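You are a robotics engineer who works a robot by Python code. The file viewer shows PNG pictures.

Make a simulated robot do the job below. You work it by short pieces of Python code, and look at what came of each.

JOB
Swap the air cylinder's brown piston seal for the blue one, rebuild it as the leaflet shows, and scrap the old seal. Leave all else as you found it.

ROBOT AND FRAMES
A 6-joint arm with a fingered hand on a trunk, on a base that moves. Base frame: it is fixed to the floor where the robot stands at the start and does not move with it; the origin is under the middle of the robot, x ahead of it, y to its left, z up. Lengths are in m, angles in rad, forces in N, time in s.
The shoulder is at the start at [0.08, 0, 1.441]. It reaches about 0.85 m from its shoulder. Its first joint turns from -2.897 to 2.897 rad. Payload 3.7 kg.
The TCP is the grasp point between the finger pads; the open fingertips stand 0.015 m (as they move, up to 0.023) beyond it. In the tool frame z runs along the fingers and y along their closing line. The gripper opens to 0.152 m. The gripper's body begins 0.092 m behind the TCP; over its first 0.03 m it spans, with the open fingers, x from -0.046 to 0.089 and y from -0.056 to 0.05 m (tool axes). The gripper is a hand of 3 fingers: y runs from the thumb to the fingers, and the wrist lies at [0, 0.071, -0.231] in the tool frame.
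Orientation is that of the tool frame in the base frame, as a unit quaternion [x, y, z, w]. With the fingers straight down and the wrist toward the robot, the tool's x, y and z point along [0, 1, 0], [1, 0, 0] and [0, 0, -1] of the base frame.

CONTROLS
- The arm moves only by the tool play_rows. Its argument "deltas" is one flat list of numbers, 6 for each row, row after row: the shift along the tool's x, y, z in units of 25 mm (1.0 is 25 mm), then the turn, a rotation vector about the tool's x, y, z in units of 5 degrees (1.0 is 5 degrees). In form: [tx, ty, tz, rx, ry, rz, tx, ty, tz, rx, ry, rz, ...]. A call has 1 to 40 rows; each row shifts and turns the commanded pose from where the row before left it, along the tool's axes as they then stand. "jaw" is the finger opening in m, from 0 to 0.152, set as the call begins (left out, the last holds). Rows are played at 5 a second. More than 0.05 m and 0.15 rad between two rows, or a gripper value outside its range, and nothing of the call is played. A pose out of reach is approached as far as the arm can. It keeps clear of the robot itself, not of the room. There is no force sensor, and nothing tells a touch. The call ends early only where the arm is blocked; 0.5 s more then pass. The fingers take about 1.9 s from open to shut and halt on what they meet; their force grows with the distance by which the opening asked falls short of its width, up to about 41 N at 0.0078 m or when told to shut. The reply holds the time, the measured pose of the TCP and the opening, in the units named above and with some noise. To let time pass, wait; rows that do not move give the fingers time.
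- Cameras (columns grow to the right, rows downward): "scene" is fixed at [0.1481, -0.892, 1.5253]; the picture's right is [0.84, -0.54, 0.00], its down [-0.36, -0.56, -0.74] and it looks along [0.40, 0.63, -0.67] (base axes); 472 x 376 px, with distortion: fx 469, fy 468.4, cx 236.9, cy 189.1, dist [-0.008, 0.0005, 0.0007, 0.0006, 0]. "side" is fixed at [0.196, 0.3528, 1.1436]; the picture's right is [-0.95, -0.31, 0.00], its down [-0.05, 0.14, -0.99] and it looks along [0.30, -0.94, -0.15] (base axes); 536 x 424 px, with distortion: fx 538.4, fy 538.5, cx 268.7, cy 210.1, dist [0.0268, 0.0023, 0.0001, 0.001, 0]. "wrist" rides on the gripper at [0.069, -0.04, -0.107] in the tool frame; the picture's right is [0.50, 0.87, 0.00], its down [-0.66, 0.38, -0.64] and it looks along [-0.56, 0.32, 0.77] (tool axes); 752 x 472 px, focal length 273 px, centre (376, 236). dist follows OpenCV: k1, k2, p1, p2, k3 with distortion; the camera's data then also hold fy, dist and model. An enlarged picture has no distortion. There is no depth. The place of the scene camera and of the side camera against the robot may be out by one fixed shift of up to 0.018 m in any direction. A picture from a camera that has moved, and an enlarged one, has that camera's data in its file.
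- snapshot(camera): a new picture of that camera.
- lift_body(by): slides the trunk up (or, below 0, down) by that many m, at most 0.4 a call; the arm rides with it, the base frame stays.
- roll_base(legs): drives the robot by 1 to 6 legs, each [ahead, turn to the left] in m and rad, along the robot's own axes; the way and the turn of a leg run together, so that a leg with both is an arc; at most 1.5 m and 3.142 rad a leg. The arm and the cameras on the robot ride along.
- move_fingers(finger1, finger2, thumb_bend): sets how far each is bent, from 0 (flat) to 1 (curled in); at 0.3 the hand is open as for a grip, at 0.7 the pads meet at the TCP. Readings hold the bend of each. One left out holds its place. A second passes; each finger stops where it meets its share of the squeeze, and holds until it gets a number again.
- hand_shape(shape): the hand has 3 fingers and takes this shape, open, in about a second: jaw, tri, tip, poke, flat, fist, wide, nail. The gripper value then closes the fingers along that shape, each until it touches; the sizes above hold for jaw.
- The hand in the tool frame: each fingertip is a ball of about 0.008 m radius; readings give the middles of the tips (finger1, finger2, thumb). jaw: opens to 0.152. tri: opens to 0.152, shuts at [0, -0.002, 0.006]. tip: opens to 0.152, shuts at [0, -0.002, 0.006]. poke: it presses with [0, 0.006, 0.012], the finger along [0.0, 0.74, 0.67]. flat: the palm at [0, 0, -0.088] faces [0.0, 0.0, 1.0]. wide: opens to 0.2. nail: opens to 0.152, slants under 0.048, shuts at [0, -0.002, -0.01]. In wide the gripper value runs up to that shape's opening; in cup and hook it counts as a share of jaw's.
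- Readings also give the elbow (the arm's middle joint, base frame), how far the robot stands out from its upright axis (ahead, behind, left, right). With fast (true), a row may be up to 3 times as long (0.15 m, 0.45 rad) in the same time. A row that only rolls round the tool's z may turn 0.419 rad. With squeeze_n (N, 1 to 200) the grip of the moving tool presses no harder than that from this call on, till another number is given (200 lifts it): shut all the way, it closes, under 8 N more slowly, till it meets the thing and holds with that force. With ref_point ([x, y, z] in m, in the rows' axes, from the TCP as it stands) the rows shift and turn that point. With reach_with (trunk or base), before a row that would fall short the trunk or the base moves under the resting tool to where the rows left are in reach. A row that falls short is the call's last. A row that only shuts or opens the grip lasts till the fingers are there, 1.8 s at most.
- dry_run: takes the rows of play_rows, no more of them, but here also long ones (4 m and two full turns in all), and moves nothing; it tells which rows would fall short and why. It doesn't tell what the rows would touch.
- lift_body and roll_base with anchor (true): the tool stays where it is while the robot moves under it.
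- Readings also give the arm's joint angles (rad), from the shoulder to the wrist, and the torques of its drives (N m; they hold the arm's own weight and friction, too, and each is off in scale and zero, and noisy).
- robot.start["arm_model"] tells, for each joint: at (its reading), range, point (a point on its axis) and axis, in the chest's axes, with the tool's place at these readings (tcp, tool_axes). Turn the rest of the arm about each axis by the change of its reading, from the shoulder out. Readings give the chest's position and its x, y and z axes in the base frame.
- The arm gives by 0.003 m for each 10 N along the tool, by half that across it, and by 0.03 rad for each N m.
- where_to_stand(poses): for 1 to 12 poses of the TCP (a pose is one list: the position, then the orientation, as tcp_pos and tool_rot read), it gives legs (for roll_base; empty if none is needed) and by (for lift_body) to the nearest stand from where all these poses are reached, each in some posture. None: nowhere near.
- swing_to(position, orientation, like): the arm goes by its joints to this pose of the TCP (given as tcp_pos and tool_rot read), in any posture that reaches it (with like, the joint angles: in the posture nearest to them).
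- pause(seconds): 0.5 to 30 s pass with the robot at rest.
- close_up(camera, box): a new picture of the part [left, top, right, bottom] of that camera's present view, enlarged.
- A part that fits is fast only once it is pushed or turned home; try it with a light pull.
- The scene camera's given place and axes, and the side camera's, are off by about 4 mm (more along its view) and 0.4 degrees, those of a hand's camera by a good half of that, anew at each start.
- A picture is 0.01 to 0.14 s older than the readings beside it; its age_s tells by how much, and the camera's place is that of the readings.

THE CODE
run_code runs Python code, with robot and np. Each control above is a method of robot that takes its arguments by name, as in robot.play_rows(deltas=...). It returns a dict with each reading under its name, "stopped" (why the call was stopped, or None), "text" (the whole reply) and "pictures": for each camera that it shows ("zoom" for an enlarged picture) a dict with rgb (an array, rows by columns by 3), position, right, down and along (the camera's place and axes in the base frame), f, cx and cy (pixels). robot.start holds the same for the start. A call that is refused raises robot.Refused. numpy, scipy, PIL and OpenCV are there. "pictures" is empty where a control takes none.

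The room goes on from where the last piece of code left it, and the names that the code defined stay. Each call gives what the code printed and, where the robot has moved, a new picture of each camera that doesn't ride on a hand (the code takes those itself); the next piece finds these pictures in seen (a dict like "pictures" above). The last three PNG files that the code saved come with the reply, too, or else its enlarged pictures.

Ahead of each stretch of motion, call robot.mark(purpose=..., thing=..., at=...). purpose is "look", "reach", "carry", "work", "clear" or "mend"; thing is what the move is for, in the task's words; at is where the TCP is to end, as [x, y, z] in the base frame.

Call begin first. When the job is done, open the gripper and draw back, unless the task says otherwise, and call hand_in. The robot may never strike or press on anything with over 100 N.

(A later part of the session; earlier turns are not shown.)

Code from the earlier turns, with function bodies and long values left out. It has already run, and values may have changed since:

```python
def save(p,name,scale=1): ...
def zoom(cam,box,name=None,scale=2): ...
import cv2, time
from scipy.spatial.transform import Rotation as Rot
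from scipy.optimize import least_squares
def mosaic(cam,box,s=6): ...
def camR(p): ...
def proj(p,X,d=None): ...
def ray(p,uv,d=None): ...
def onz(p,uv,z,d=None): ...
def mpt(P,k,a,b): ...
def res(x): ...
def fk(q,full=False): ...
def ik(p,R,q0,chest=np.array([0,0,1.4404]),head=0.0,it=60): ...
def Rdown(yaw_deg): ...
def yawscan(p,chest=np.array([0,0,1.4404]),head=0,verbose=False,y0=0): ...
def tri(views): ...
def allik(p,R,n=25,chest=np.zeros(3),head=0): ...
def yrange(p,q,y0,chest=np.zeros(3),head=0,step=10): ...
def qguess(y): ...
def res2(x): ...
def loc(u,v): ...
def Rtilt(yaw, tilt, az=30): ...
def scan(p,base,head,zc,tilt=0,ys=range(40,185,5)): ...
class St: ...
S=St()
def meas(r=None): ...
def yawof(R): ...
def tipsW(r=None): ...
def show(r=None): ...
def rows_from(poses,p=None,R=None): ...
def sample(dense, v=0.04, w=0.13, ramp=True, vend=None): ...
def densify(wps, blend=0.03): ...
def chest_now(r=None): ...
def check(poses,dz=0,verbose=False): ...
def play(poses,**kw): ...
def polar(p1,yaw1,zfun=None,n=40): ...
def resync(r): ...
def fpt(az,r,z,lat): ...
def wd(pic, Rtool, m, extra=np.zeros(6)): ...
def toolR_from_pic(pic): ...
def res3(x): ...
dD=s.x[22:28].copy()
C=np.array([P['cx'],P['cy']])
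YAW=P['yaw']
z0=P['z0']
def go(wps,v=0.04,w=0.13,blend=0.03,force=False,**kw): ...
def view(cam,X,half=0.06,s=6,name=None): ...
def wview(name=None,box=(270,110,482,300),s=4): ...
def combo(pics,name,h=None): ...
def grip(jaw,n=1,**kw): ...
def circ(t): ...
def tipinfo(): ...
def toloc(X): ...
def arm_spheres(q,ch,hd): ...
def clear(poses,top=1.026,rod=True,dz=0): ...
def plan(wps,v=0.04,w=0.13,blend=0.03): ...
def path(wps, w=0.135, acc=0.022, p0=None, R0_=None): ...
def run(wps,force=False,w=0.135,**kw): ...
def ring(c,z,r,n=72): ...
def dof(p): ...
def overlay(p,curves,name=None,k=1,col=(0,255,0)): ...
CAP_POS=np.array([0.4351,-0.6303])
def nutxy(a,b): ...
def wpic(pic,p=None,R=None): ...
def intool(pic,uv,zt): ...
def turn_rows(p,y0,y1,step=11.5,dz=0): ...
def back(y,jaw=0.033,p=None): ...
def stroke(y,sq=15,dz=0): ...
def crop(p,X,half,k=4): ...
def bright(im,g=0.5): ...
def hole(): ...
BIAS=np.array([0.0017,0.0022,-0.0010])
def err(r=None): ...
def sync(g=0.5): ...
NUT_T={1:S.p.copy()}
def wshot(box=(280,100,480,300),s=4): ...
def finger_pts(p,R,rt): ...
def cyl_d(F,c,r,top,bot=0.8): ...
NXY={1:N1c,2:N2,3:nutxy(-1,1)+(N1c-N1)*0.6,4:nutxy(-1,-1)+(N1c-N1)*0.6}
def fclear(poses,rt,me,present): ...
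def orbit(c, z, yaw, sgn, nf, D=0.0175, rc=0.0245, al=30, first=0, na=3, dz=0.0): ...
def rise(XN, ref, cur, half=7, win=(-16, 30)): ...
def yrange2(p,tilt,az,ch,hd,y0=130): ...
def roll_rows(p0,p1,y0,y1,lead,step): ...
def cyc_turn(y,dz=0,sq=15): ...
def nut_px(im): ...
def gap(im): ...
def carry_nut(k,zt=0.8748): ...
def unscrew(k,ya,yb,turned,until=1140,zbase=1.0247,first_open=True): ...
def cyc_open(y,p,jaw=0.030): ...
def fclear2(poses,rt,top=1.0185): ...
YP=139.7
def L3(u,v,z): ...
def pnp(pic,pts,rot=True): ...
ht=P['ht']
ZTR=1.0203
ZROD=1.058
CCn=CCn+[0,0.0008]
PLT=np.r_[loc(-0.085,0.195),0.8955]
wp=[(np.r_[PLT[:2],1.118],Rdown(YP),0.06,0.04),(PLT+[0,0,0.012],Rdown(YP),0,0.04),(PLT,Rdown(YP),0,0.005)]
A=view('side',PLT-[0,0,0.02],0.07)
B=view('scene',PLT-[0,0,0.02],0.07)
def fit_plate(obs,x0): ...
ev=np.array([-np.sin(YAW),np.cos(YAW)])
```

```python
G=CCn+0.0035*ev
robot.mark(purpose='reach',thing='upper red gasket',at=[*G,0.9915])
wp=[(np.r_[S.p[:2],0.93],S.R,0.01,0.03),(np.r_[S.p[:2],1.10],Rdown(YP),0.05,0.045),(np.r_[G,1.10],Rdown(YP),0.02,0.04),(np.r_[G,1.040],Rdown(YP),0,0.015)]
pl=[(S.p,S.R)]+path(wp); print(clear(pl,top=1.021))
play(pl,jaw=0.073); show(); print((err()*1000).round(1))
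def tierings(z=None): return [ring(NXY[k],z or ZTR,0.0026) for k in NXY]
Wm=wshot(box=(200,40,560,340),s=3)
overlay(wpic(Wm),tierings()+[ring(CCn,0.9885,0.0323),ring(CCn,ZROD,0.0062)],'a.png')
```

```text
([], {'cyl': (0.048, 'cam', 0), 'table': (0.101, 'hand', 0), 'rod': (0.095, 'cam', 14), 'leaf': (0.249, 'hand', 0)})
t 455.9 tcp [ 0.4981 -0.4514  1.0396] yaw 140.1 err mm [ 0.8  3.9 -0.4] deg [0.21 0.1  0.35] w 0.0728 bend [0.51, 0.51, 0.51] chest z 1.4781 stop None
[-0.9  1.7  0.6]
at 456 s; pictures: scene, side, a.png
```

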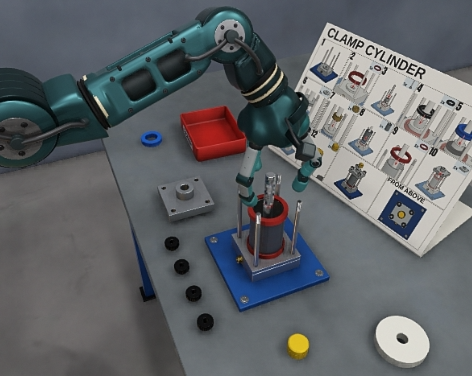

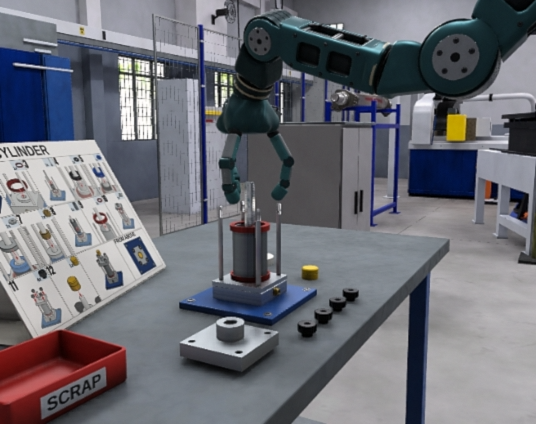

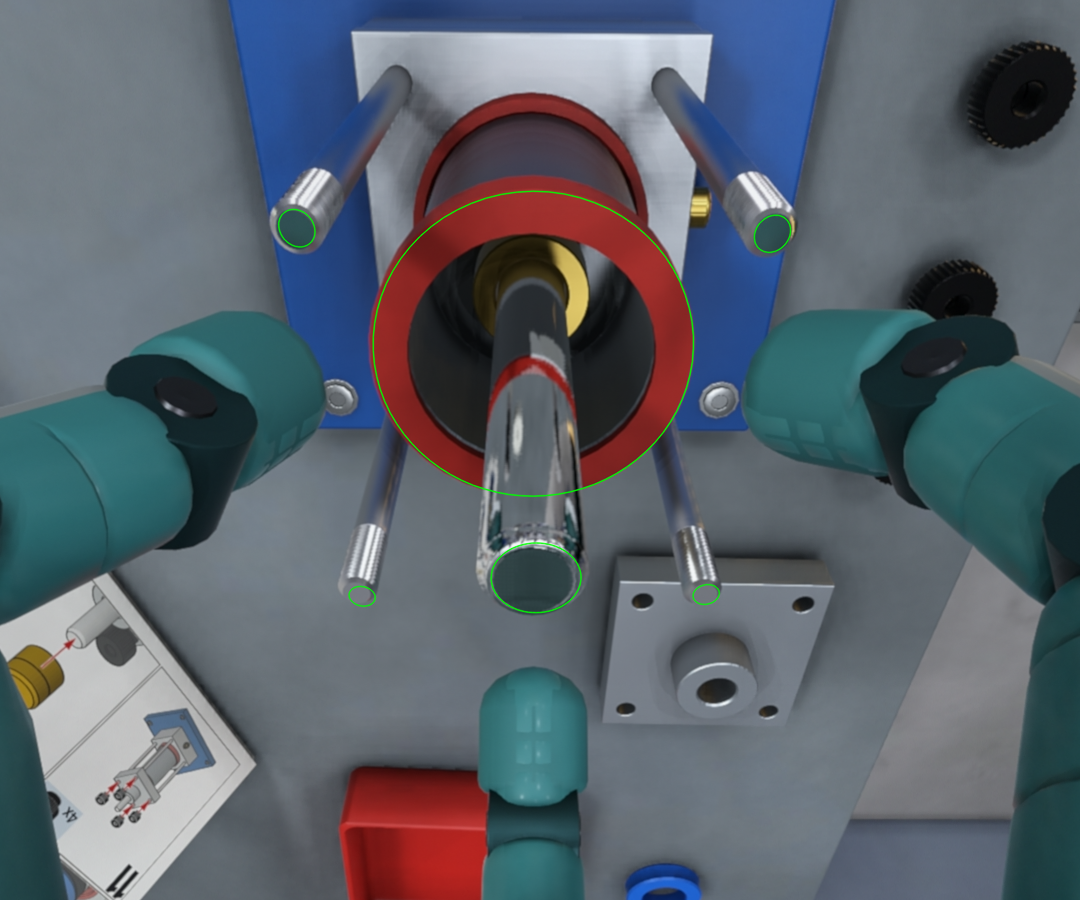

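```python
run([(np.r_[G,0.9912],Rdown(YP),0,0.012)]); print((err()*1000).round(1))
Wm=wshot(box=(200,60,560,380),s=2)
A=view('side',np.r_[C,1.0],0.075); B=view('scene',np.r_[C,1.0],0.075)
combo([A,overlay(wpic(Wm),tierings()+[ring(CCn,0.9885,0.0323),ring(CCn,ZROD,0.0062)])],'a.png')
```

```text
t 457.3 tcp [ 0.4983 -0.453   0.9897] yaw 140.1 err mm [ 1.   2.3 -1.5] deg [0.36 0.04 0.35] w 0.0728 bend [0.51, 0.51, 0.51] chest z 1.4781 stop None
[-0.7  0.1 -0.5]
at 457 s; pictures: scene, side, a.png
```

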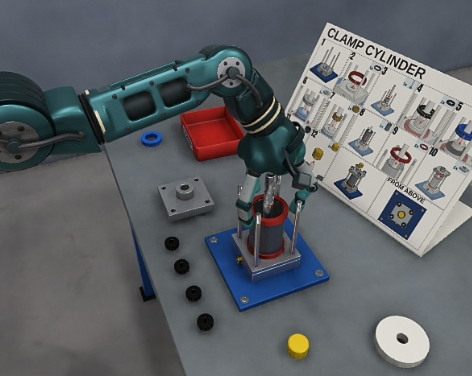

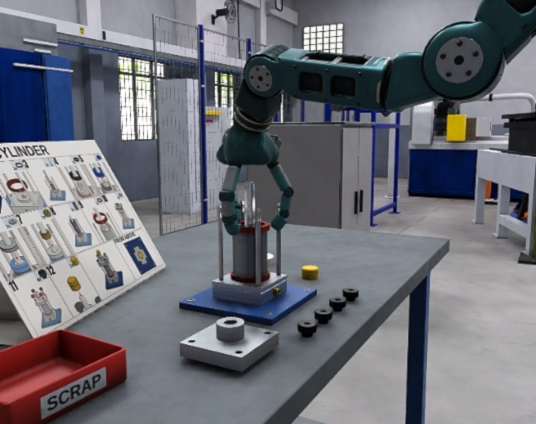

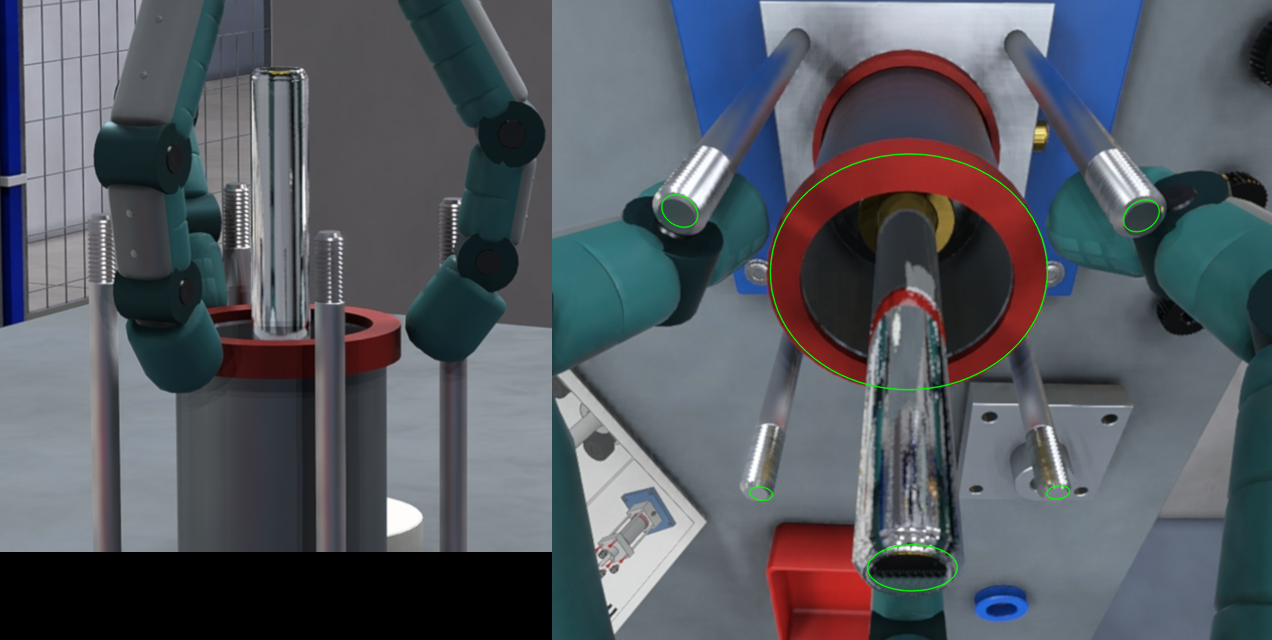

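```python
GST=np.r_[loc(-0.135,-0.18),0.868]
robot.mark(purpose='carry',thing='upper red gasket',at=GST.tolist())
grip(0.0,squeeze_n=8); tipinfo()
p=S.p.copy(); run([(p+[0,0,0.02],S.R,0,0.007)]); tipinfo(); print(S.r['joint torques'])
Wm=wshot(box=(200,60,560,380),s=2)
A=view('side',np.r_[C,1.0],0.075)
combo([A,Wm],'a.png')
```

```text
t 458.2 tcp [ 0.4988 -0.4533  0.9886] yaw 140.1 err mm [ 1.5  2.  -2.6] deg [ 0.26 -0.01  0.35] w 0.0664 bend [0.52, 0.55, 0.52] chest z 1.4781 stop None
tips r [41.3 36.9 43.2] z [5.3 6.1 6.8] centre(tool) [ 2.6 -2.8] R 40.5 world(cmd) [ 0.4977 -0.4591  0.9851]
t 459.2 tcp [ 0.4981 -0.452   1.0107] yaw 140.1 err mm [ 0.8  3.3 -0.5] deg [ 0.26 -0.01  0.35] w 0.0637 bend [0.53, 0.56, 0.52] chest z 1.4781 stop None
tips r [41.1 34.7 41.5] z [5.1 6.5 6.5] centre(tool) [ 3.8 -2.5] R 39.3 world(cmd) [ 0.4967 -0.4598  1.0052]
[0.16, 15.44, -0.21, 5.41, -0.27, 0.5, 0.11]
at 459 s; pictures: scene, side, a.png
```

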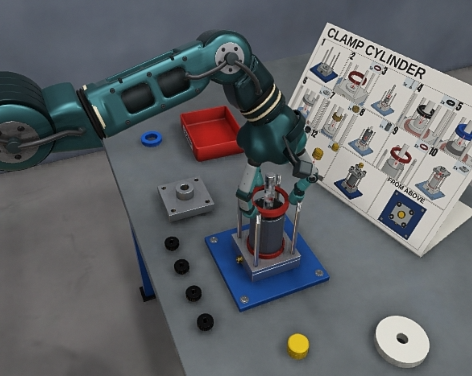

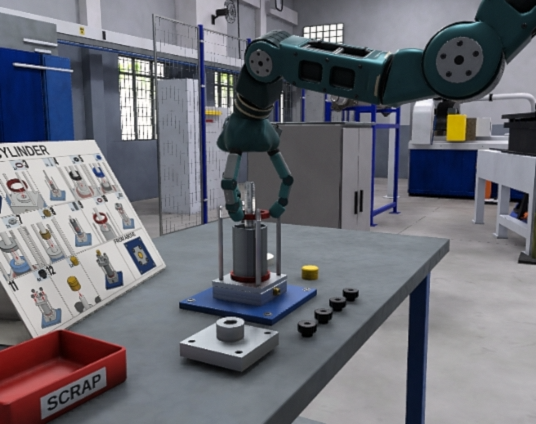

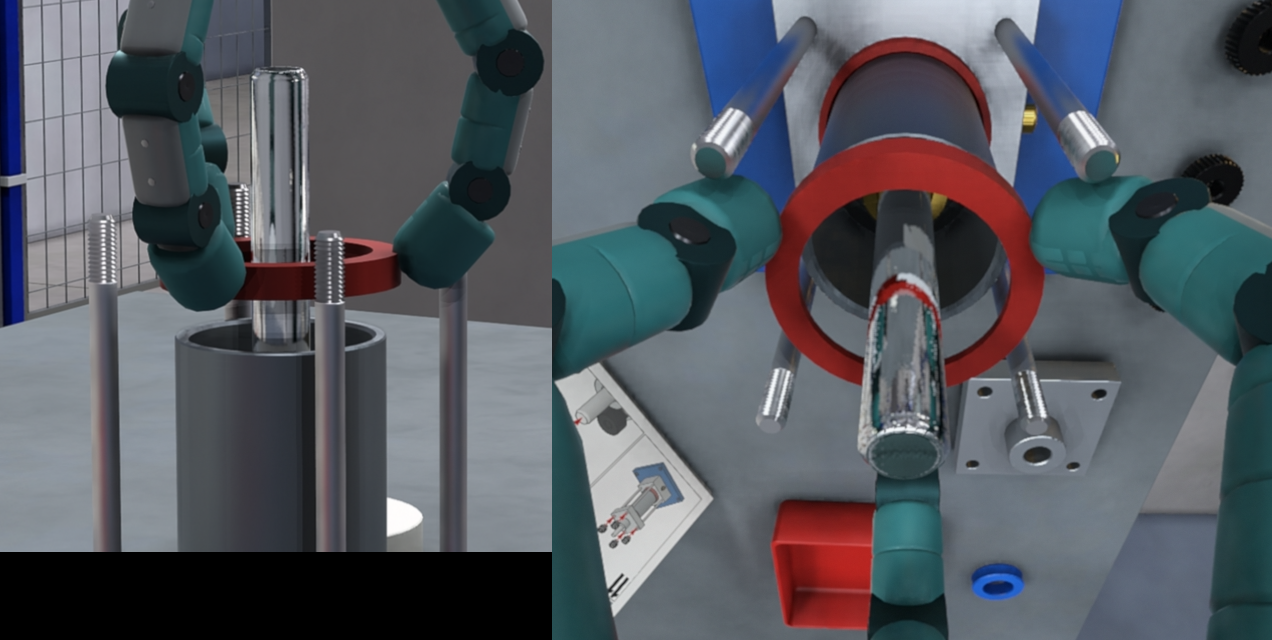

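```python
GST[2]=0.8695
wp=[(np.r_[S.p[:2],1.105],Rdown(YP),0.02,0.025),(np.r_[GST[:2],1.105],Rdown(118),0.07,0.045),(GST+[0,0,0.012],Rdown(115),0,0.045),(GST,Rdown(115),0,0.005)]
print(clear(path(wp),top=1.021)); run(wp); tipinfo(); print((err()*1000).round(1),S.r['joint torques'])
A=view('side',GST,0.06); Wm=wshot(box=(240,100,520,320),s=2)
cg=(S.p+S.R@np.r_[circ(S.r['fingertips'])[0],0])[:2]
combo([overlay(A,[ring(cg+[0.002,0.002],0.8558,0.0323)],k=2),Wm],'a.png')
```

```text
([], {'cyl': (0.075, 'hand', 0), 'table': (0.077, 'hand', 15), 'rod': (0.089, 'cam', 0), 'leaf': (0.303, 'hand', 0)})
t 462.9 tcp [ 0.3339 -0.6095  0.8674] yaw 115.5 err mm [ 1.6  1.2 -2.1] deg [ 0.25 -0.06  0.54] w 0.0231 bend [0.64, 0.67, 0.63] chest z 1.4781 stop None
tips r [20.  15.1 21.5] z [6.4 5.5 6.2] centre(tool) [ 3.  -2.7] R 19.1 world(cmd) [ 0.3307 -0.6145  0.8635]
[-0.1 -1.  -1.1] [0.3, 11.24, -0.09, 5.54, -0.28, 0.39, 0.09]
at 463 s; pictures: scene, side, a.png
```

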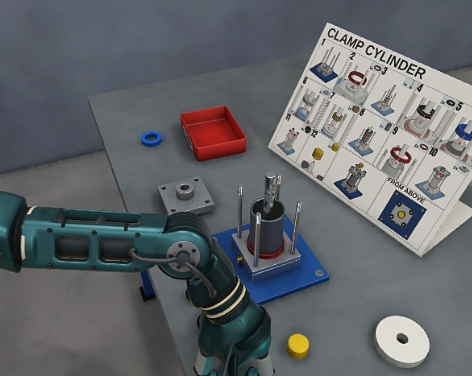

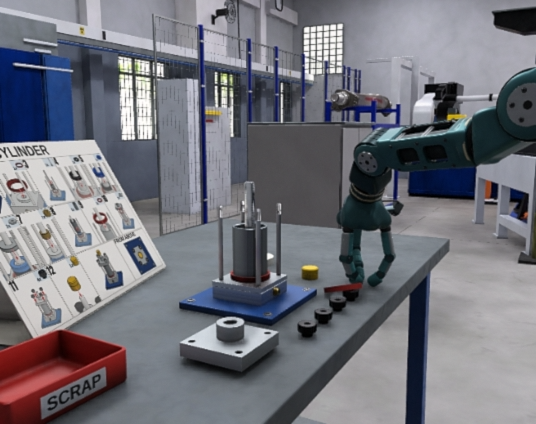

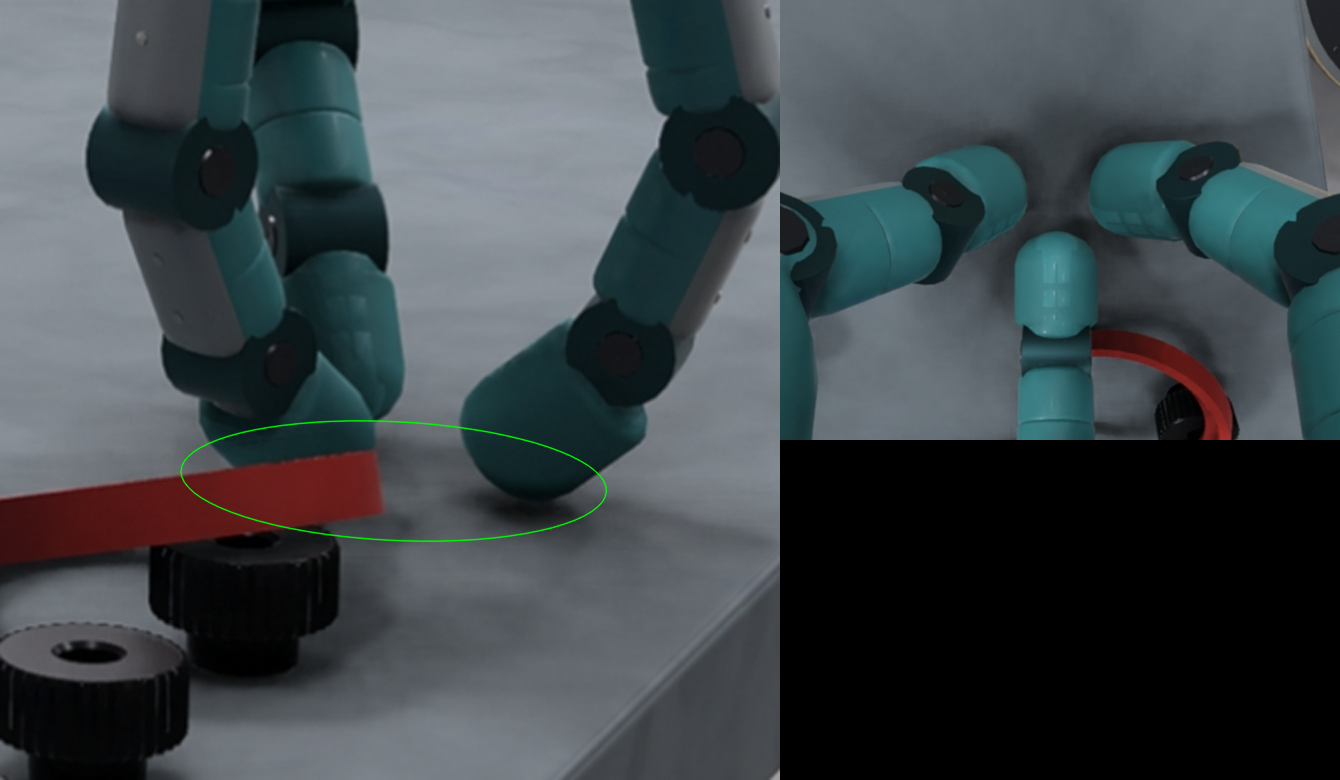

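```python
A=view('side',[0.345,-0.53,0.865],0.075); Wm=wshot(box=(300,200,560,472),s=3)
combo([A,Wm],'a.png'); print(S.r['gripper_width'])
```

```text
0.0231
at 464 s; pictures: a.png
```

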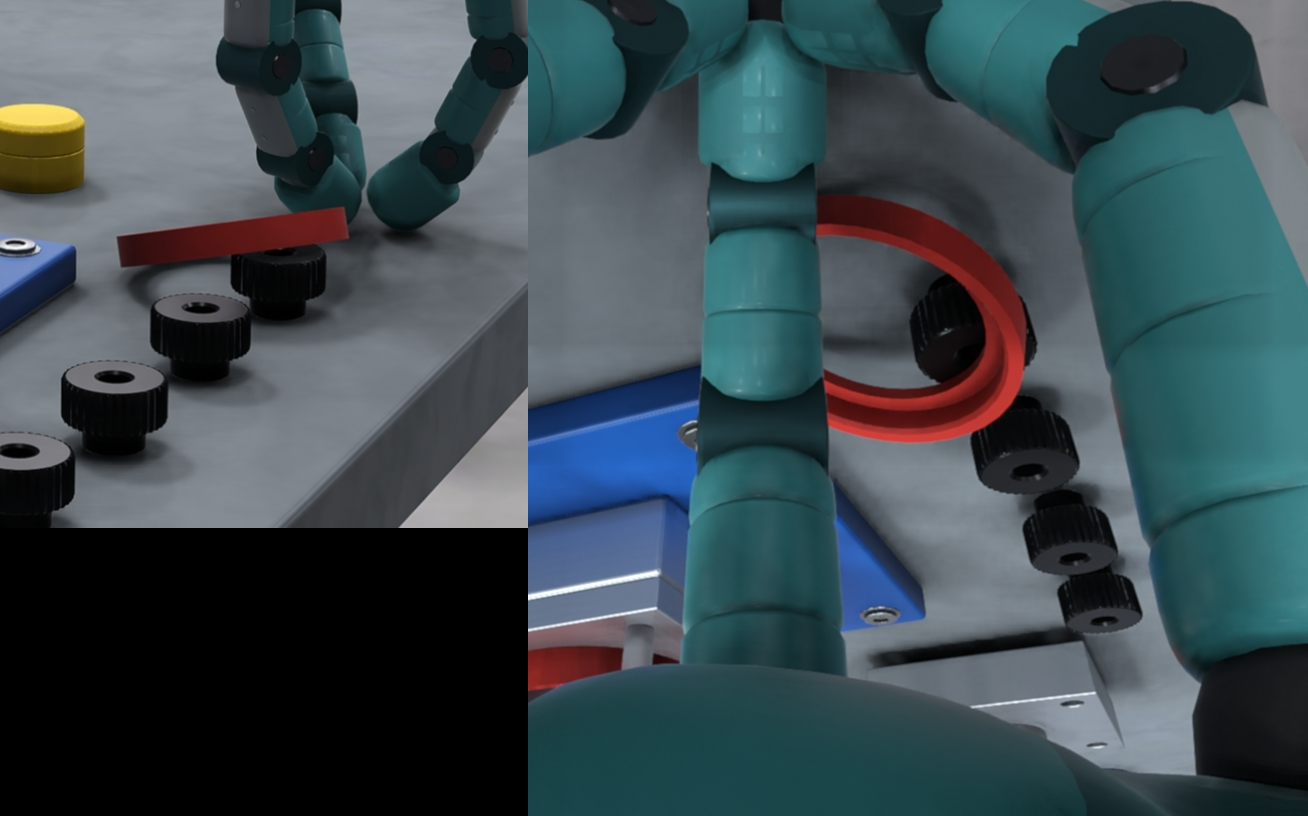

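```python
print(S.p,S.r['tcp_pos'])
GA,GW=A,Wm
def ring3(c,n,r,h=0,m=72):
    n=np.array(n)/np.linalg.norm(n); a=np.cross(n,[0,0,1.] if abs(n[2])<0.999 else [1.,0,0]); a/=np.linalg.norm(a); b=np.cross(n,a); t=np.linspace(0,2*np.pi,m+1)
    return np.array(c)+h*n+r*(np.outer(np.cos(t),a)+np.outer(np.sin(t),b))
def nvec(tilt,az): return np.array([np.sin(tilt)*np.cos(az),np.sin(tilt)*np.sin(az),np.cos(tilt)])
def d2curve(uv,pts):
    uv=np.array(uv,float); a=pts[:-1]; b=pts[1:]; t=np.clip(((uv-a)*(b-a)).sum(1)/np.maximum(((b-a)**2).sum(1),1e-9),0,1); return np.linalg.norm(a+(b-a)*t[:,None]-uv,axis=1).min()
wg=wpic(GW,S.p+[0,0,-0.0006],S.R)
top_w=[(830-528,222),(880-528,229),(940-528,250),(1000-528,300),(1024-528,350),(1010-528,405),(960-528,436),(900-528,442),(840-528,433)]
def f(x):
    c=x[:3]; n=nvec(x[3],x[4]); r=[]
    T=proj(GA,ring3(c,n,0.0323,0.0044),dD); Bo=proj(GA,ring3(c,n,0.0323,-0.0044),dD)
    r+=list(T[np.argmin(T[:,0])]-[117,237])+list(T[np.argmax(T[:,0])]-[345,207])+[d2curve((232,221),T),d2curve((180,261),Bo),d2curve((290,247),Bo)]
    Tw=proj(wg,ring3(c,n,0.0323,0.0044)); Bw=proj(wg,ring3(c,n,0.0323,-0.0044))
    r+=[d2curve(p_,Tw) for p_ in top_w[4:]]+[d2curve(p_,Bw) for p_ in[(830-528,195),(900-528,204),(960-528,236)]]
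    r+=[(ring3(c,n,0.0323,-0.0044)[:,2].min()-0.8558)/0.0005]
    return r
s_=least_squares(f,[0.355,-0.54,0.87,0.3,-1.0],x_scale=[1e-3]*3+[0.01]*2); xg=s_.x; print(xg[:3].round(4),toloc(xg[:3]).round(4),np.degrees(xg[3:]).round(1),np.round(s_.fun,1))
cv_=[ring3(xg[:3],nvec(*xg[3:]),0.0323,h) for h in(0.0044,-0.0044)]
combo([overlay(GA,cv_),overlay(wg,cv_+[ring(NUT_T[1][:2],0.874,0.013),ring(NUT_T[2][:2],0.874,0.013)])],'a.png')
```

```text
[ 0.33228817 -0.61072759  0.8695    ] [0.3339, -0.6095, 0.8674]
[ 0.3562 -0.5375  0.8702] [[-0.1247 -0.1037  0.8702]] [ 18.6 -50.3] [ 3.7 -1.  -0.3  1.   0.8  0.1  0.3  2.9  0.7  0.8  1.2  1.4  2.   1.3
  2.5 -0.2]
at 464 s; pictures: a.png
```

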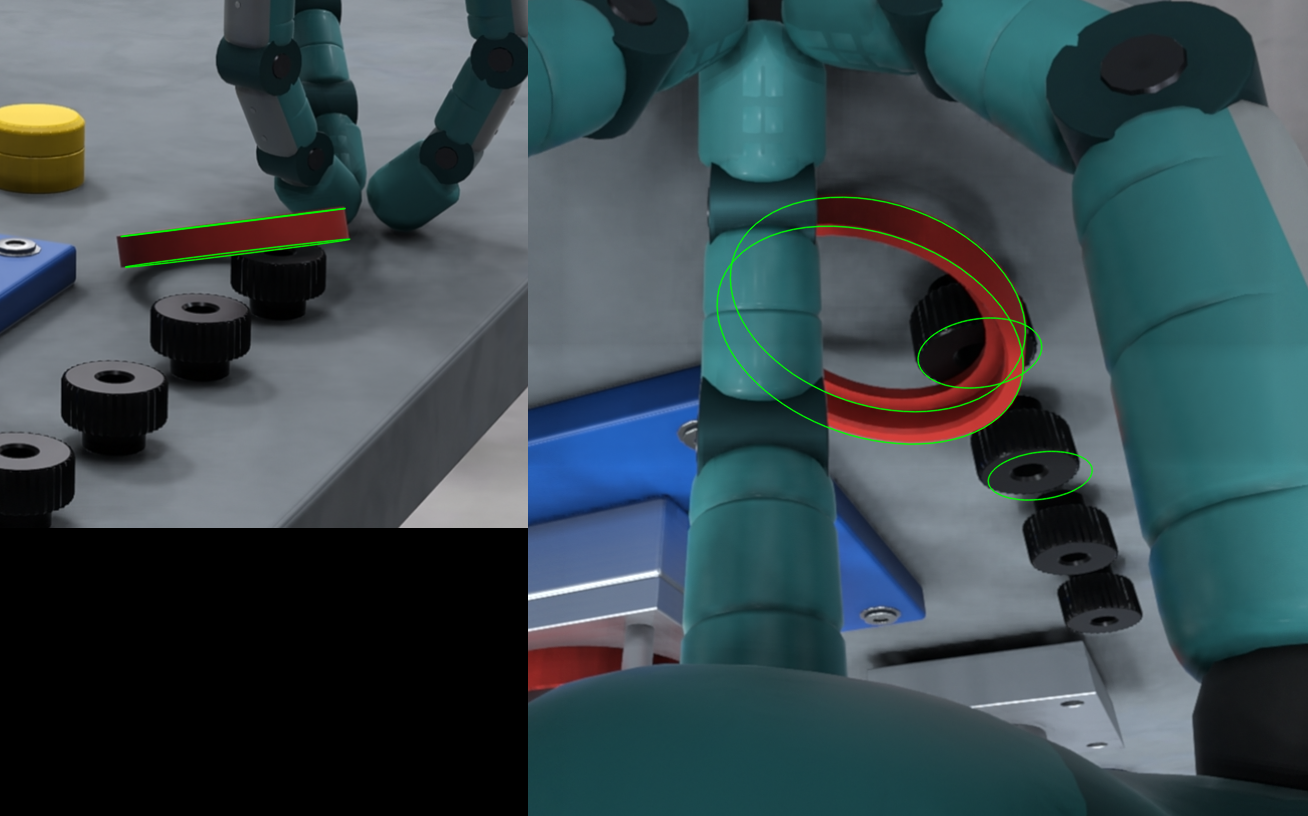

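```python
gT=np.array([np.cos(np.radians(210)),np.sin(np.radians(210)),0]); aT=np.array([np.cos(np.radians(120)),np.sin(np.radians(120)),0])
def pinch_pose(X,yaw,lean,half=0.0395,roll=0,zc=0.0035):
    # lean>0: body leans toward the gap (thumb/finger2 side); lean<0: toward finger1
    R=Rtilt(yaw,lean,210)@Rot.from_rotvec(gT*np.radians(roll)).as_matrix()
    return np.array(X)-R@(gT*half/1.732+[0,0,zc]),R
nG=nvec(*xg[3:])
for roll in(-3.3,3.3): p,R=pinch_pose(xg[:3],80,0,roll=roll); print(roll,np.degrees(np.arcsin((R@aT)@nG)).round(1))
ch,hd=chest_now()
def follow(poses,q=None,dz=0):
    q=np.array(S.r['joint angles']) if q is None else q; out=[]
    for p,R in poses:
        q,e=ik(p+BIAS,R,q,ch+[0,0,dz],hd,it=40); out.append((q,e))
    return out
for X in(loc(-0.13,-0.30),loc(-0.13,-0.36),loc(-0.10,-0.33)):
  for yw in(100,115,130,150):
    for dz in (0,-0.08):
        ps=[pinch_pose(xg[:3],80,0)]+[pinch_pose(np.r_[xg[:2]+(X-xg[:2])*t,0.91],80+(yw-80)*t,75*t) for t in np.linspace(0,1,8)]+[pinch_pose(np.r_[X,0.888],yw,75)]
        o=follow(ps,dz=dz); 
        print(X.round(2),yw,dz,''.join('#' if e<5e-4 else '.' for q,e in o),o[-1][0].round(2))
```

```text
-3.3 -6.4
3.3 -0.1
[ 0.32 -0.73] 100 0 ####...... [ 0.28  0.95  0.    0.08 -0.55 -1.74 -2.5 ]
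[ 0.32 -0.73] 100 -0.08 #####..... [ 0.28  1.06  0.    0.03 -0.58 -1.8  -2.52]
[ 0.32 -0.73] 115 0 ####...... [ 0.21  0.9   0.    0.13 -0.69 -1.59 -2.69]
[ 0.32 -0.73] 115 -0.08 #####..... [ 0.21  1.01  0.    0.07 -0.73 -1.64 -2.71]
[ 0.32 -0.73] 130 0 ####...... [ 0.15  0.84  0.    0.18 -0.83 -1.4  -2.85]
[ 0.32 -0.73] 130 -0.08 #####..... [ 0.16  0.94  0.    0.16 -0.88 -1.47 -2.87]
[ 0.32 -0.73] 150 0 ####...... [ 0.09  0.72  0.    0.33 -0.96 -1.19 -3.  ]
[ 0.32 -0.73] 150 -0.08 #####..... [ 0.1   0.81  0.    0.33 -1.01 -1.26 -3.  ]
[ 0.3  -0.79] 100 0 ####...... [ 0.35  0.99  0.    0.03 -0.57 -1.68 -2.55]
[ 0.3  -0.79] 100 -0.08 #####..... [ 0.36  0.87  0.    0.5  -0.65 -1.92 -2.77]
[ 0.3  -0.79] 115 0 ####...... [ 0.29  0.95  0.    0.08 -0.71 -1.52 -2.74]
[ 0.3  -0.79] 115 -0.08 #####..... [ 0.29  0.83  0.    0.53 -0.82 -1.66 -2.98]
[ 0.3  -0.79] 130 0 ####...... [ 0.24  0.88  0.    0.13 -0.84 -1.32 -2.88]
[ 0.3  -0.79] 130 -0.08 #####..... [ 0.24  1.    0.    0.06 -0.89 -1.38 -2.87]
[ 0.3  -0.79] 150 0 ####...... [ 0.19  0.8   0.    0.2  -1.01 -1.02 -2.86]
[ 0.3  -0.79] 150 -0.08 #####..... [ 0.2   0.88  0.    0.21 -1.05 -1.12 -2.87]
[ 0.34 -0.76] 100 0 ####...... [ 0.3   0.79  0.    0.52 -0.6  -1.87 -2.68]
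[ 0.34 -0.76] 100 -0.08 ####...... [ 0.3   0.91  0.    0.43 -0.59 -1.97 -2.67]
[ 0.34 -0.76] 115 0 ####...... [ 0.24  0.98  0.    0.03 -0.67 -1.57 -2.67]
[ 0.34 -0.76] 115 -0.08 ####...... [ 0.24  0.93  0.    0.33 -0.72 -1.76 -2.83]
[ 0.34 -0.76] 130 0 ####...... [ 0.18  0.93  0.    0.06 -0.8  -1.37 -2.84]
[ 0.34 -0.76] 130 -0.08 #####..... [ 0.18  0.81  0.    0.53 -0.87 -1.52 -3.  ]
[ 0.34 -0.76] 150 0 ####...... [ 0.13  0.84  0.    0.14 -0.96 -1.09 -2.86]
[ 0.34 -0.76] 150 -0.08 #####..... [ 0.13  0.94  0.    0.11 -1.01 -1.16 -2.86]
at 464 s; pictures: none, as the robot has not moved
```

```python
OBS={'cap':(CAP_POS+0.002,0.016,0.879),'white':(np.array([0.578,-0.705]),0.039,0.872),'plate':(np.array([0.4508,-0.252]),0.064,0.90),'seal':(np.array([0.484,-0.019]),0.025,0.868),'bin':(np.array([0.612,-0.083]),0.09,0.895),
     'cyl':(CCn,0.066,1.021),'rod':(CCn,0.008,1.058),'blue':(CCn,0.10,0.868)}
for k in NUT_T: OBS['nut%d'%k]=(NUT_T[k][:2],0.013,0.874)
def allclear(p,R,q,ch_,hd_,rt,skip=()):
    F=np.array([np.r_[X-BIAS,rr] for n,X,rr in arm_spheres(q,ch_,hd_)]); G_=finger_pts(p,R,rt)[:,:4]; F=np.r_[F,G_]
    o={n:cyl_d(F,*v) for n,v in OBS.items() if n not in skip}
    ul=toloc(F[:,:3])[:,0]; o['table']=(np.hypot(np.maximum(-0.203-ul,0),np.maximum(F[:,2]-0.8558,0))-F[:,3]).min()
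    return o
t0=time.time(); found=[]
for fw in(0,0.15):
  for dz in(0,-0.1,-0.2):
    c2=ch+np.array([fw*np.cos(hd),fw*np.sin(hd),dz])
    for u,v in[(-0.15,-0.17),(-0.15,-0.24),(-0.15,-0.32),(-0.16,0.29),(-0.06,0.31)]:
        X=loc(u,v); sh=c2[:2]+0.08*np.array([np.cos(hd),np.sin(hd)]); rho=np.degrees(np.arctan2(*(X-sh)[::-1])); ok=[]
        for yw in range(int(rho)+150,int(rho)+250,12):
            p,R=pinch_pose(np.r_[X,0.888],yw,73); g=qguess(min(yw-rho-75,165)); g[0]=hd-np.radians(rho)
            q,e=ik(p+BIAS,R,g,c2,hd,it=30)
            if e<5e-4:
                o=allclear(p,R,q,c2,hd,0.047); t_=o.pop('table'); m=min(o,key=o.get)
                ok.append((yw,int(o[m]*1000),m,int(t_*1000)))
        if ok: print(fw,dz,(u,v),ok)
print(time.time()-t0)
```

```text
0 0 (-0.15, -0.17) [(187, 19, 'cyl', 18)]
0.15 0 (-0.15, -0.17) [(154, -83, 'cyl', 18), (166, -47, 'cyl', 18)]
0.15 0 (-0.15, -0.24) [(145, -69, 'cyl', 18), (157, -70, 'cyl', 18)]
0.15 0 (-0.16, 0.29) [(250, 46, 'plate', 18)]
0.15 -0.1 (-0.15, -0.17) [(106, -11, 'cyl', 18), (118, -51, 'cyl', 18)]
0.15 -0.1 (-0.15, -0.24) [(121, 0, 'cyl', 18)]
0.15 -0.1 (-0.15, -0.32) [(124, 58, 'cyl', 18)]
0.15 -0.2 (-0.15, -0.32) [(100, 73, 'white', 18)]
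4.161576747894287
at 464 s; pictures: none, as the robot has not moved
```

```python
t0=time.time()
for fw in(0,0.15):
  for dz in(0,-0.08,-0.16,-0.26):
    c2=ch+np.array([fw*np.cos(hd),fw*np.sin(hd),dz])
    for u,v in[(-0.15,-0.18),(-0.15,-0.25),(-0.15,-0.32),(-0.15,-0.39),(-0.16,0.29)]:
        X=loc(u,v); sh=c2[:2]+0.08*np.array([np.cos(hd),np.sin(hd)]); rho=np.degrees(np.arctan2(*(X-sh)[::-1])); ok=[]
        for yw in range(int(rho)+120,int(rho)+270,8):
            p,R=pinch_pose(np.r_[X,0.889],yw,86)
            for g in(qguess(150),np.array([0,0.6,0,1.0,-1.0,-1.4,-2.6])):
                g=g.copy(); g[0]=hd-np.radians(rho)
                q,e=ik(p+BIAS,R,g,c2,hd,it=25)
                if e<5e-4:
                    o=allclear(p,R,q,c2,hd,0.047); t_=o.pop('table'); m=min(o,key=o.get)
                    if o[m]>0.01: ok.append((yw,int(o[m]*1000),m,int(t_*1000),float(q[3].round(1)),float(q[6].round(1))))
                    break
        if ok: print(fw,dz,(u,v),ok)
print(time.time()-t0)
```

```text
0 0 (-0.15, -0.25) [(220, 16, 'nut1', 10, 0.8, -2.7)]
0 0 (-0.15, -0.32) [(214, 57, 'nut1', 10, 0.5, -2.4)]
0 0 (-0.16, 0.29) [(273, 29, 'plate', 15, 0.2, -2.6), (281, 23, 'plate', 16, 0.7, -2.8), (289, 18, 'plate', 16, 0.8, -2.7)]
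0.15 0 (-0.15, -0.32) [(202, 33, 'nut1', 10, 1.1, -2.9)]
0.15 0 (-0.15, -0.39) [(181, 27, 'nut1', 10, 0.6, -2.9), (189, 29, 'nut1', 10, 0.8, -2.9), (197, 41, 'nut1', 10, 0.9, -2.8)]
0.15 0 (-0.16, 0.29) [(272, 29, 'plate', 15, 0.5, -2.9), (280, 24, 'plate', 15, 0.8, -3.0), (304, 10, 'plate', 15, 1.1, -3.0)]
19.29068684577942
at 464 s; pictures: none, as the robot has not moved
```

```python
from collections import deque
def bfs(X,z,c2,y0=96):
    q,e=ik(pinch_pose(np.r_[X,z],y0,0)[0]+BIAS,pinch_pose(np.r_[X,z],y0,0)[1],np.array(S.r['joint angles']),c2,hd); assert e<1e-3
    seen_={(y0,0):q}; tried={(y0,0)}; dq=deque([(y0,0)])
    while dq:
        y,l=dq.popleft()
        for a,b in((8,0),(-8,0),(0,8),(0,-8),(8,8)):
            k=(y+a,l+b)
            if k in tried or not(0<=k[1]<=88 and 72<=k[0]<=264): continue
            tried.add(k); p,R=pinch_pose(np.r_[X,z],*k); qn,e=ik(p+BIAS,R,seen_[(y,l)],c2,hd,it=12)
            if e<5e-4 and np.abs(qn-seen_[(y,l)]).max()<0.7: seen_[k]=qn; dq.append(k)
    for l in range(0,89,8): print('%2d'%l,''.join('#' if (y,l) in seen_ else '.' for y in range(72,265,8)))
    return seen_
for uv,z,fw,dz in(((-0.15,-0.25),0.92,0,0),((-0.15,-0.20),0.92,0,0),((-0.15,-0.32),0.92,0.15,0),((-0.15,-0.32),0.90,0.15,-0.1)):
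    print(uv,z,fw,dz); bfs(loc(*uv),z,ch+np.array([fw*np.cos(hd),fw*np.sin(hd),dz]))
```

```text
(-0.15, -0.25) 0.92 0 0
 0 ########.................
 8 ########.................
16 ########.................
24 ..######.................
32 .....####................
40 ........#................
48 .........................
56 .........................
64 .........................
72 .........................
80 .........................
88 .........................
(-0.15, -0.2) 0.92 0 0
 0 ########.................
 8 ########.................
16 #########................
24 #########................
32 ....#####................
40 .......###...............
48 .........#...............
56 .........................
64 .........................
72 .........................
80 .........................
88 .........................
(-0.15, -0.32) 0.92 0.15 0
 0 #####....................
 8 #####....................
16 ######...................
24 ######...................
32 ######...................
40 ######...................
48 ...####..................
56 ......#..................
64 .......#.................
72 .........................
80 .........................
88 .........................
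(-0.15, -0.32) 0.9 0.15 -0.1
 0 #####....................
 8 #####....................
16 #####....................
24 #####....................
32 #####....................
40 #####....................
48 #####....................
56 ..###....................
64 .....#...................
72 ......#..................
80 .........................
88 .........................
at 464 s; pictures: none, as the robot has not moved
```

```python
GC=xg[:3].copy()
pg,Rg=pinch_pose(GC,80,0,roll=3.3)
robot.mark(purpose='mend',thing='upper red gasket that slipped and lies upside down',at=pg.tolist())
wp=[(S.p+[0,0,0.055],S.R,0.02,0.03),(pg+[0,0,0.055],Rg,0.01,0.04),(pg+[0,0,0.032],Rg,0,0.02)]
pl=path(wp); o=follow(pl+[(pg,Rg)]); print([round(e,4) for q,e in o],{k:round(v*1000) for k,v in allclear(pg,Rg,o[-1][0],ch,hd,0.051).items()})
play(path(wp[:1])); play(path(wp[1:]),jaw=0.085); show(); print((err()*1000).round(1)); tipinfo()
Wm=wshot(box=(200,40,560,340),s=2.5); A=view('side',GC,0.07); B=view('scene',GC,0.06)
cv_=[ring3(GC,nG,0.0323,h) for h in(0.0044,-0.0044)]
combo([overlay(wpic(Wm),cv_),overlay(B,cv_)],'a.png')
```

```text
[np.float64(0.0), np.float64(0.0), np.float64(0.0), np.float64(0.0), np.float64(0.0), np.float64(0.0), np.float64(0.0), np.float64(0.0), np.float64(0.0)] {'cap': 92, 'white': 223, 'plate': 181, 'seal': 427, 'bin': 357, 'cyl': 28, 'rod': 79, 'blue': 5, 'nut1': 28, 'nut2': 35, 'nut3': 84, 'nut4': 138, 'table': 0}
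t 466.5 tcp [ 0.3384 -0.5216  0.9048] yaw 80.2 err mm [-0.2  1.4 -0.8] deg [ 0.04 -0.06  0.13] w 0.0846 bend [0.48, 0.48, 0.48] chest z 1.4775 stop None
[-1.9 -0.8  0.2]
tips r [51.3 50.9 51.6] z [7.4 6.  6. ] centre(tool) [ 0.3 -0.3] R 51.3 world(cmd) [ 0.3385 -0.523   0.8992]
at 466 s; pictures: scene, side, a.png
```

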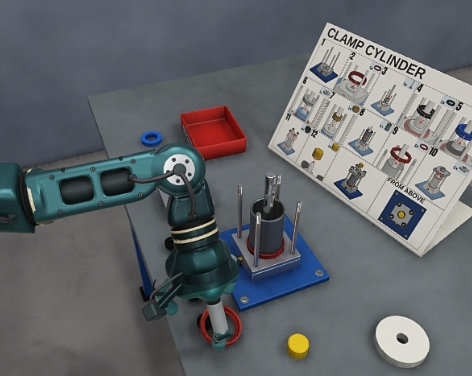

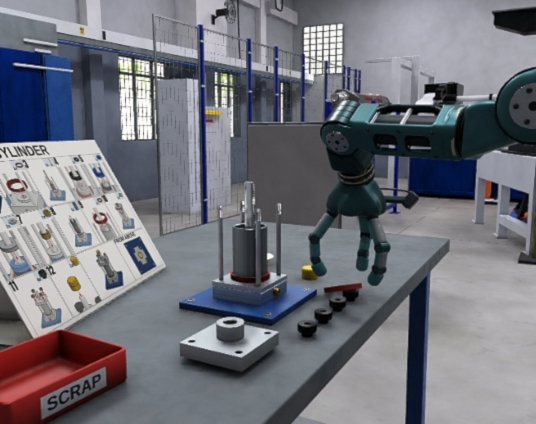

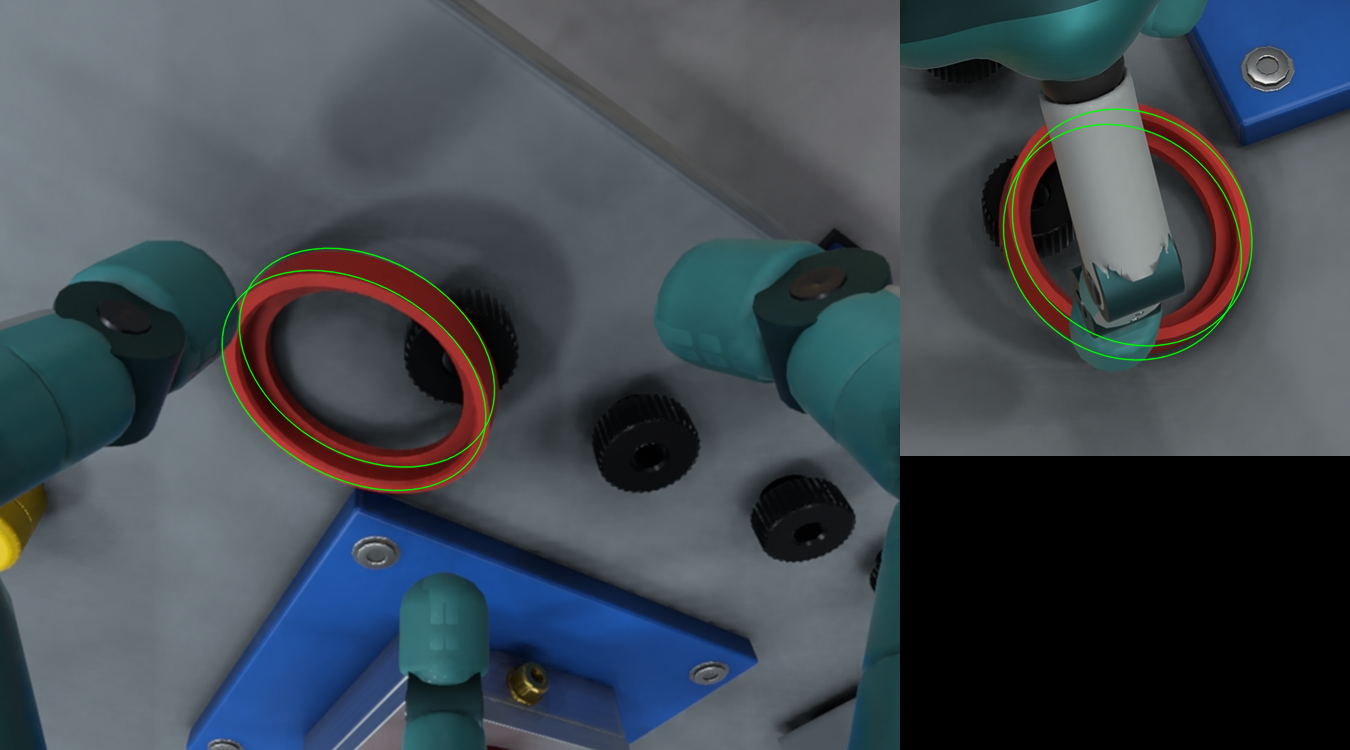

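```python
S.p=S.p+np.array([-0.0006,-0.0003,0])
run([(pg+[0,0,0.0003],Rg,0,0.009)],squeeze_n=10); print((err()*1000).round(1))
Wm=wshot(box=(200,80,560,380),s=2.5); A=view('side',GC,0.06)
combo([overlay(wpic(Wm),cv_),overlay(A,cv_,k=1.6)],'a.png')
```

```text
t 467.7 tcp [ 0.3393 -0.5209  0.873 ] yaw 80.2 err mm [ 0.7  2.1 -0.9] deg [ 0.04 -0.06  0.13] w 0.0846 bend [0.48, 0.48, 0.48] chest z 1.4775 stop None
[-1.  -0.1  0.1]
at 468 s; pictures: scene, side, a.png
```

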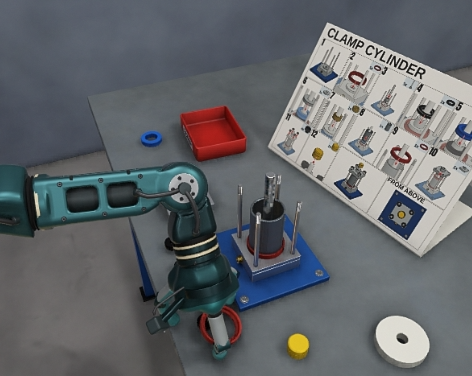

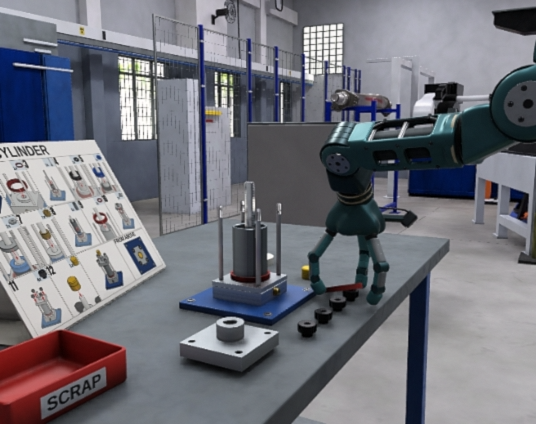

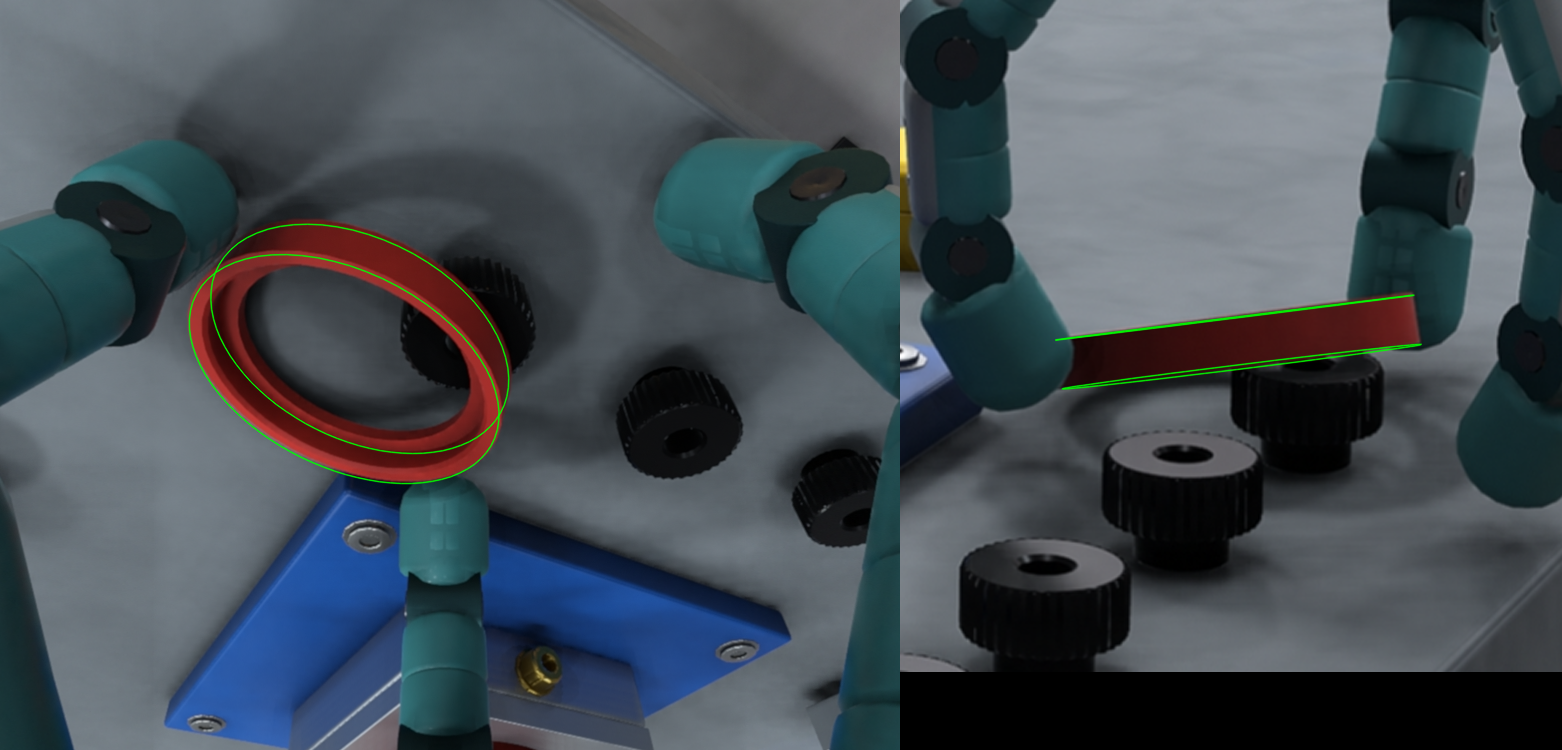

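```python
def fingers(**kw):
    r=robot.move_fingers(**kw); S.r=r; show(); t=np.array(r['fingertips']); print('tips mm',(t*1000).round(1).tolist(),'chord %.1f'%(np.linalg.norm(t[1]-t[2])*1000)); return r
fingers(finger2=0.7,thumb_bend=0.7); print(S.r['text'][-300:])
Wm=wshot(box=(200,80,560,380),s=2.5); A=view('side',GC,0.06)
combo([overlay(wpic(Wm),cv_),overlay(A,cv_,k=1.6)],'a.png')
```

```text
t 469.0 tcp [ 0.34   -0.5224  0.8747] yaw 80.2 err mm [1.4 0.6 0.8] deg [-0.08 -0.17  0.12] w 0.0672 bend [0.48, 0.48, 0.58] chest z 1.4772 stop None
tips mm [[44.3, 25.9, 7.4], [-41.9, 23.9, 9.9], [-0.2, -43.8, 12.7]] chord 79.6

elbow: [0.0932, -0.3865, 1.1655]
trunk travel left (down, up): [-0.838, 0.002]
robot x, y, heading: [-0.1171, -0.3201, -0.318]
stands out: [0.559, 0.268, 0.304, 0.304]
chest position: [-0.1144, -0.3191, 1.4772]
chest axes: [[0.949, -0.3153, 0.0003], [0.3153, 0.949, 0.0002], [-0.0004, -0.0001, 1.0]]
at 469 s; pictures: scene, side, a.png
```

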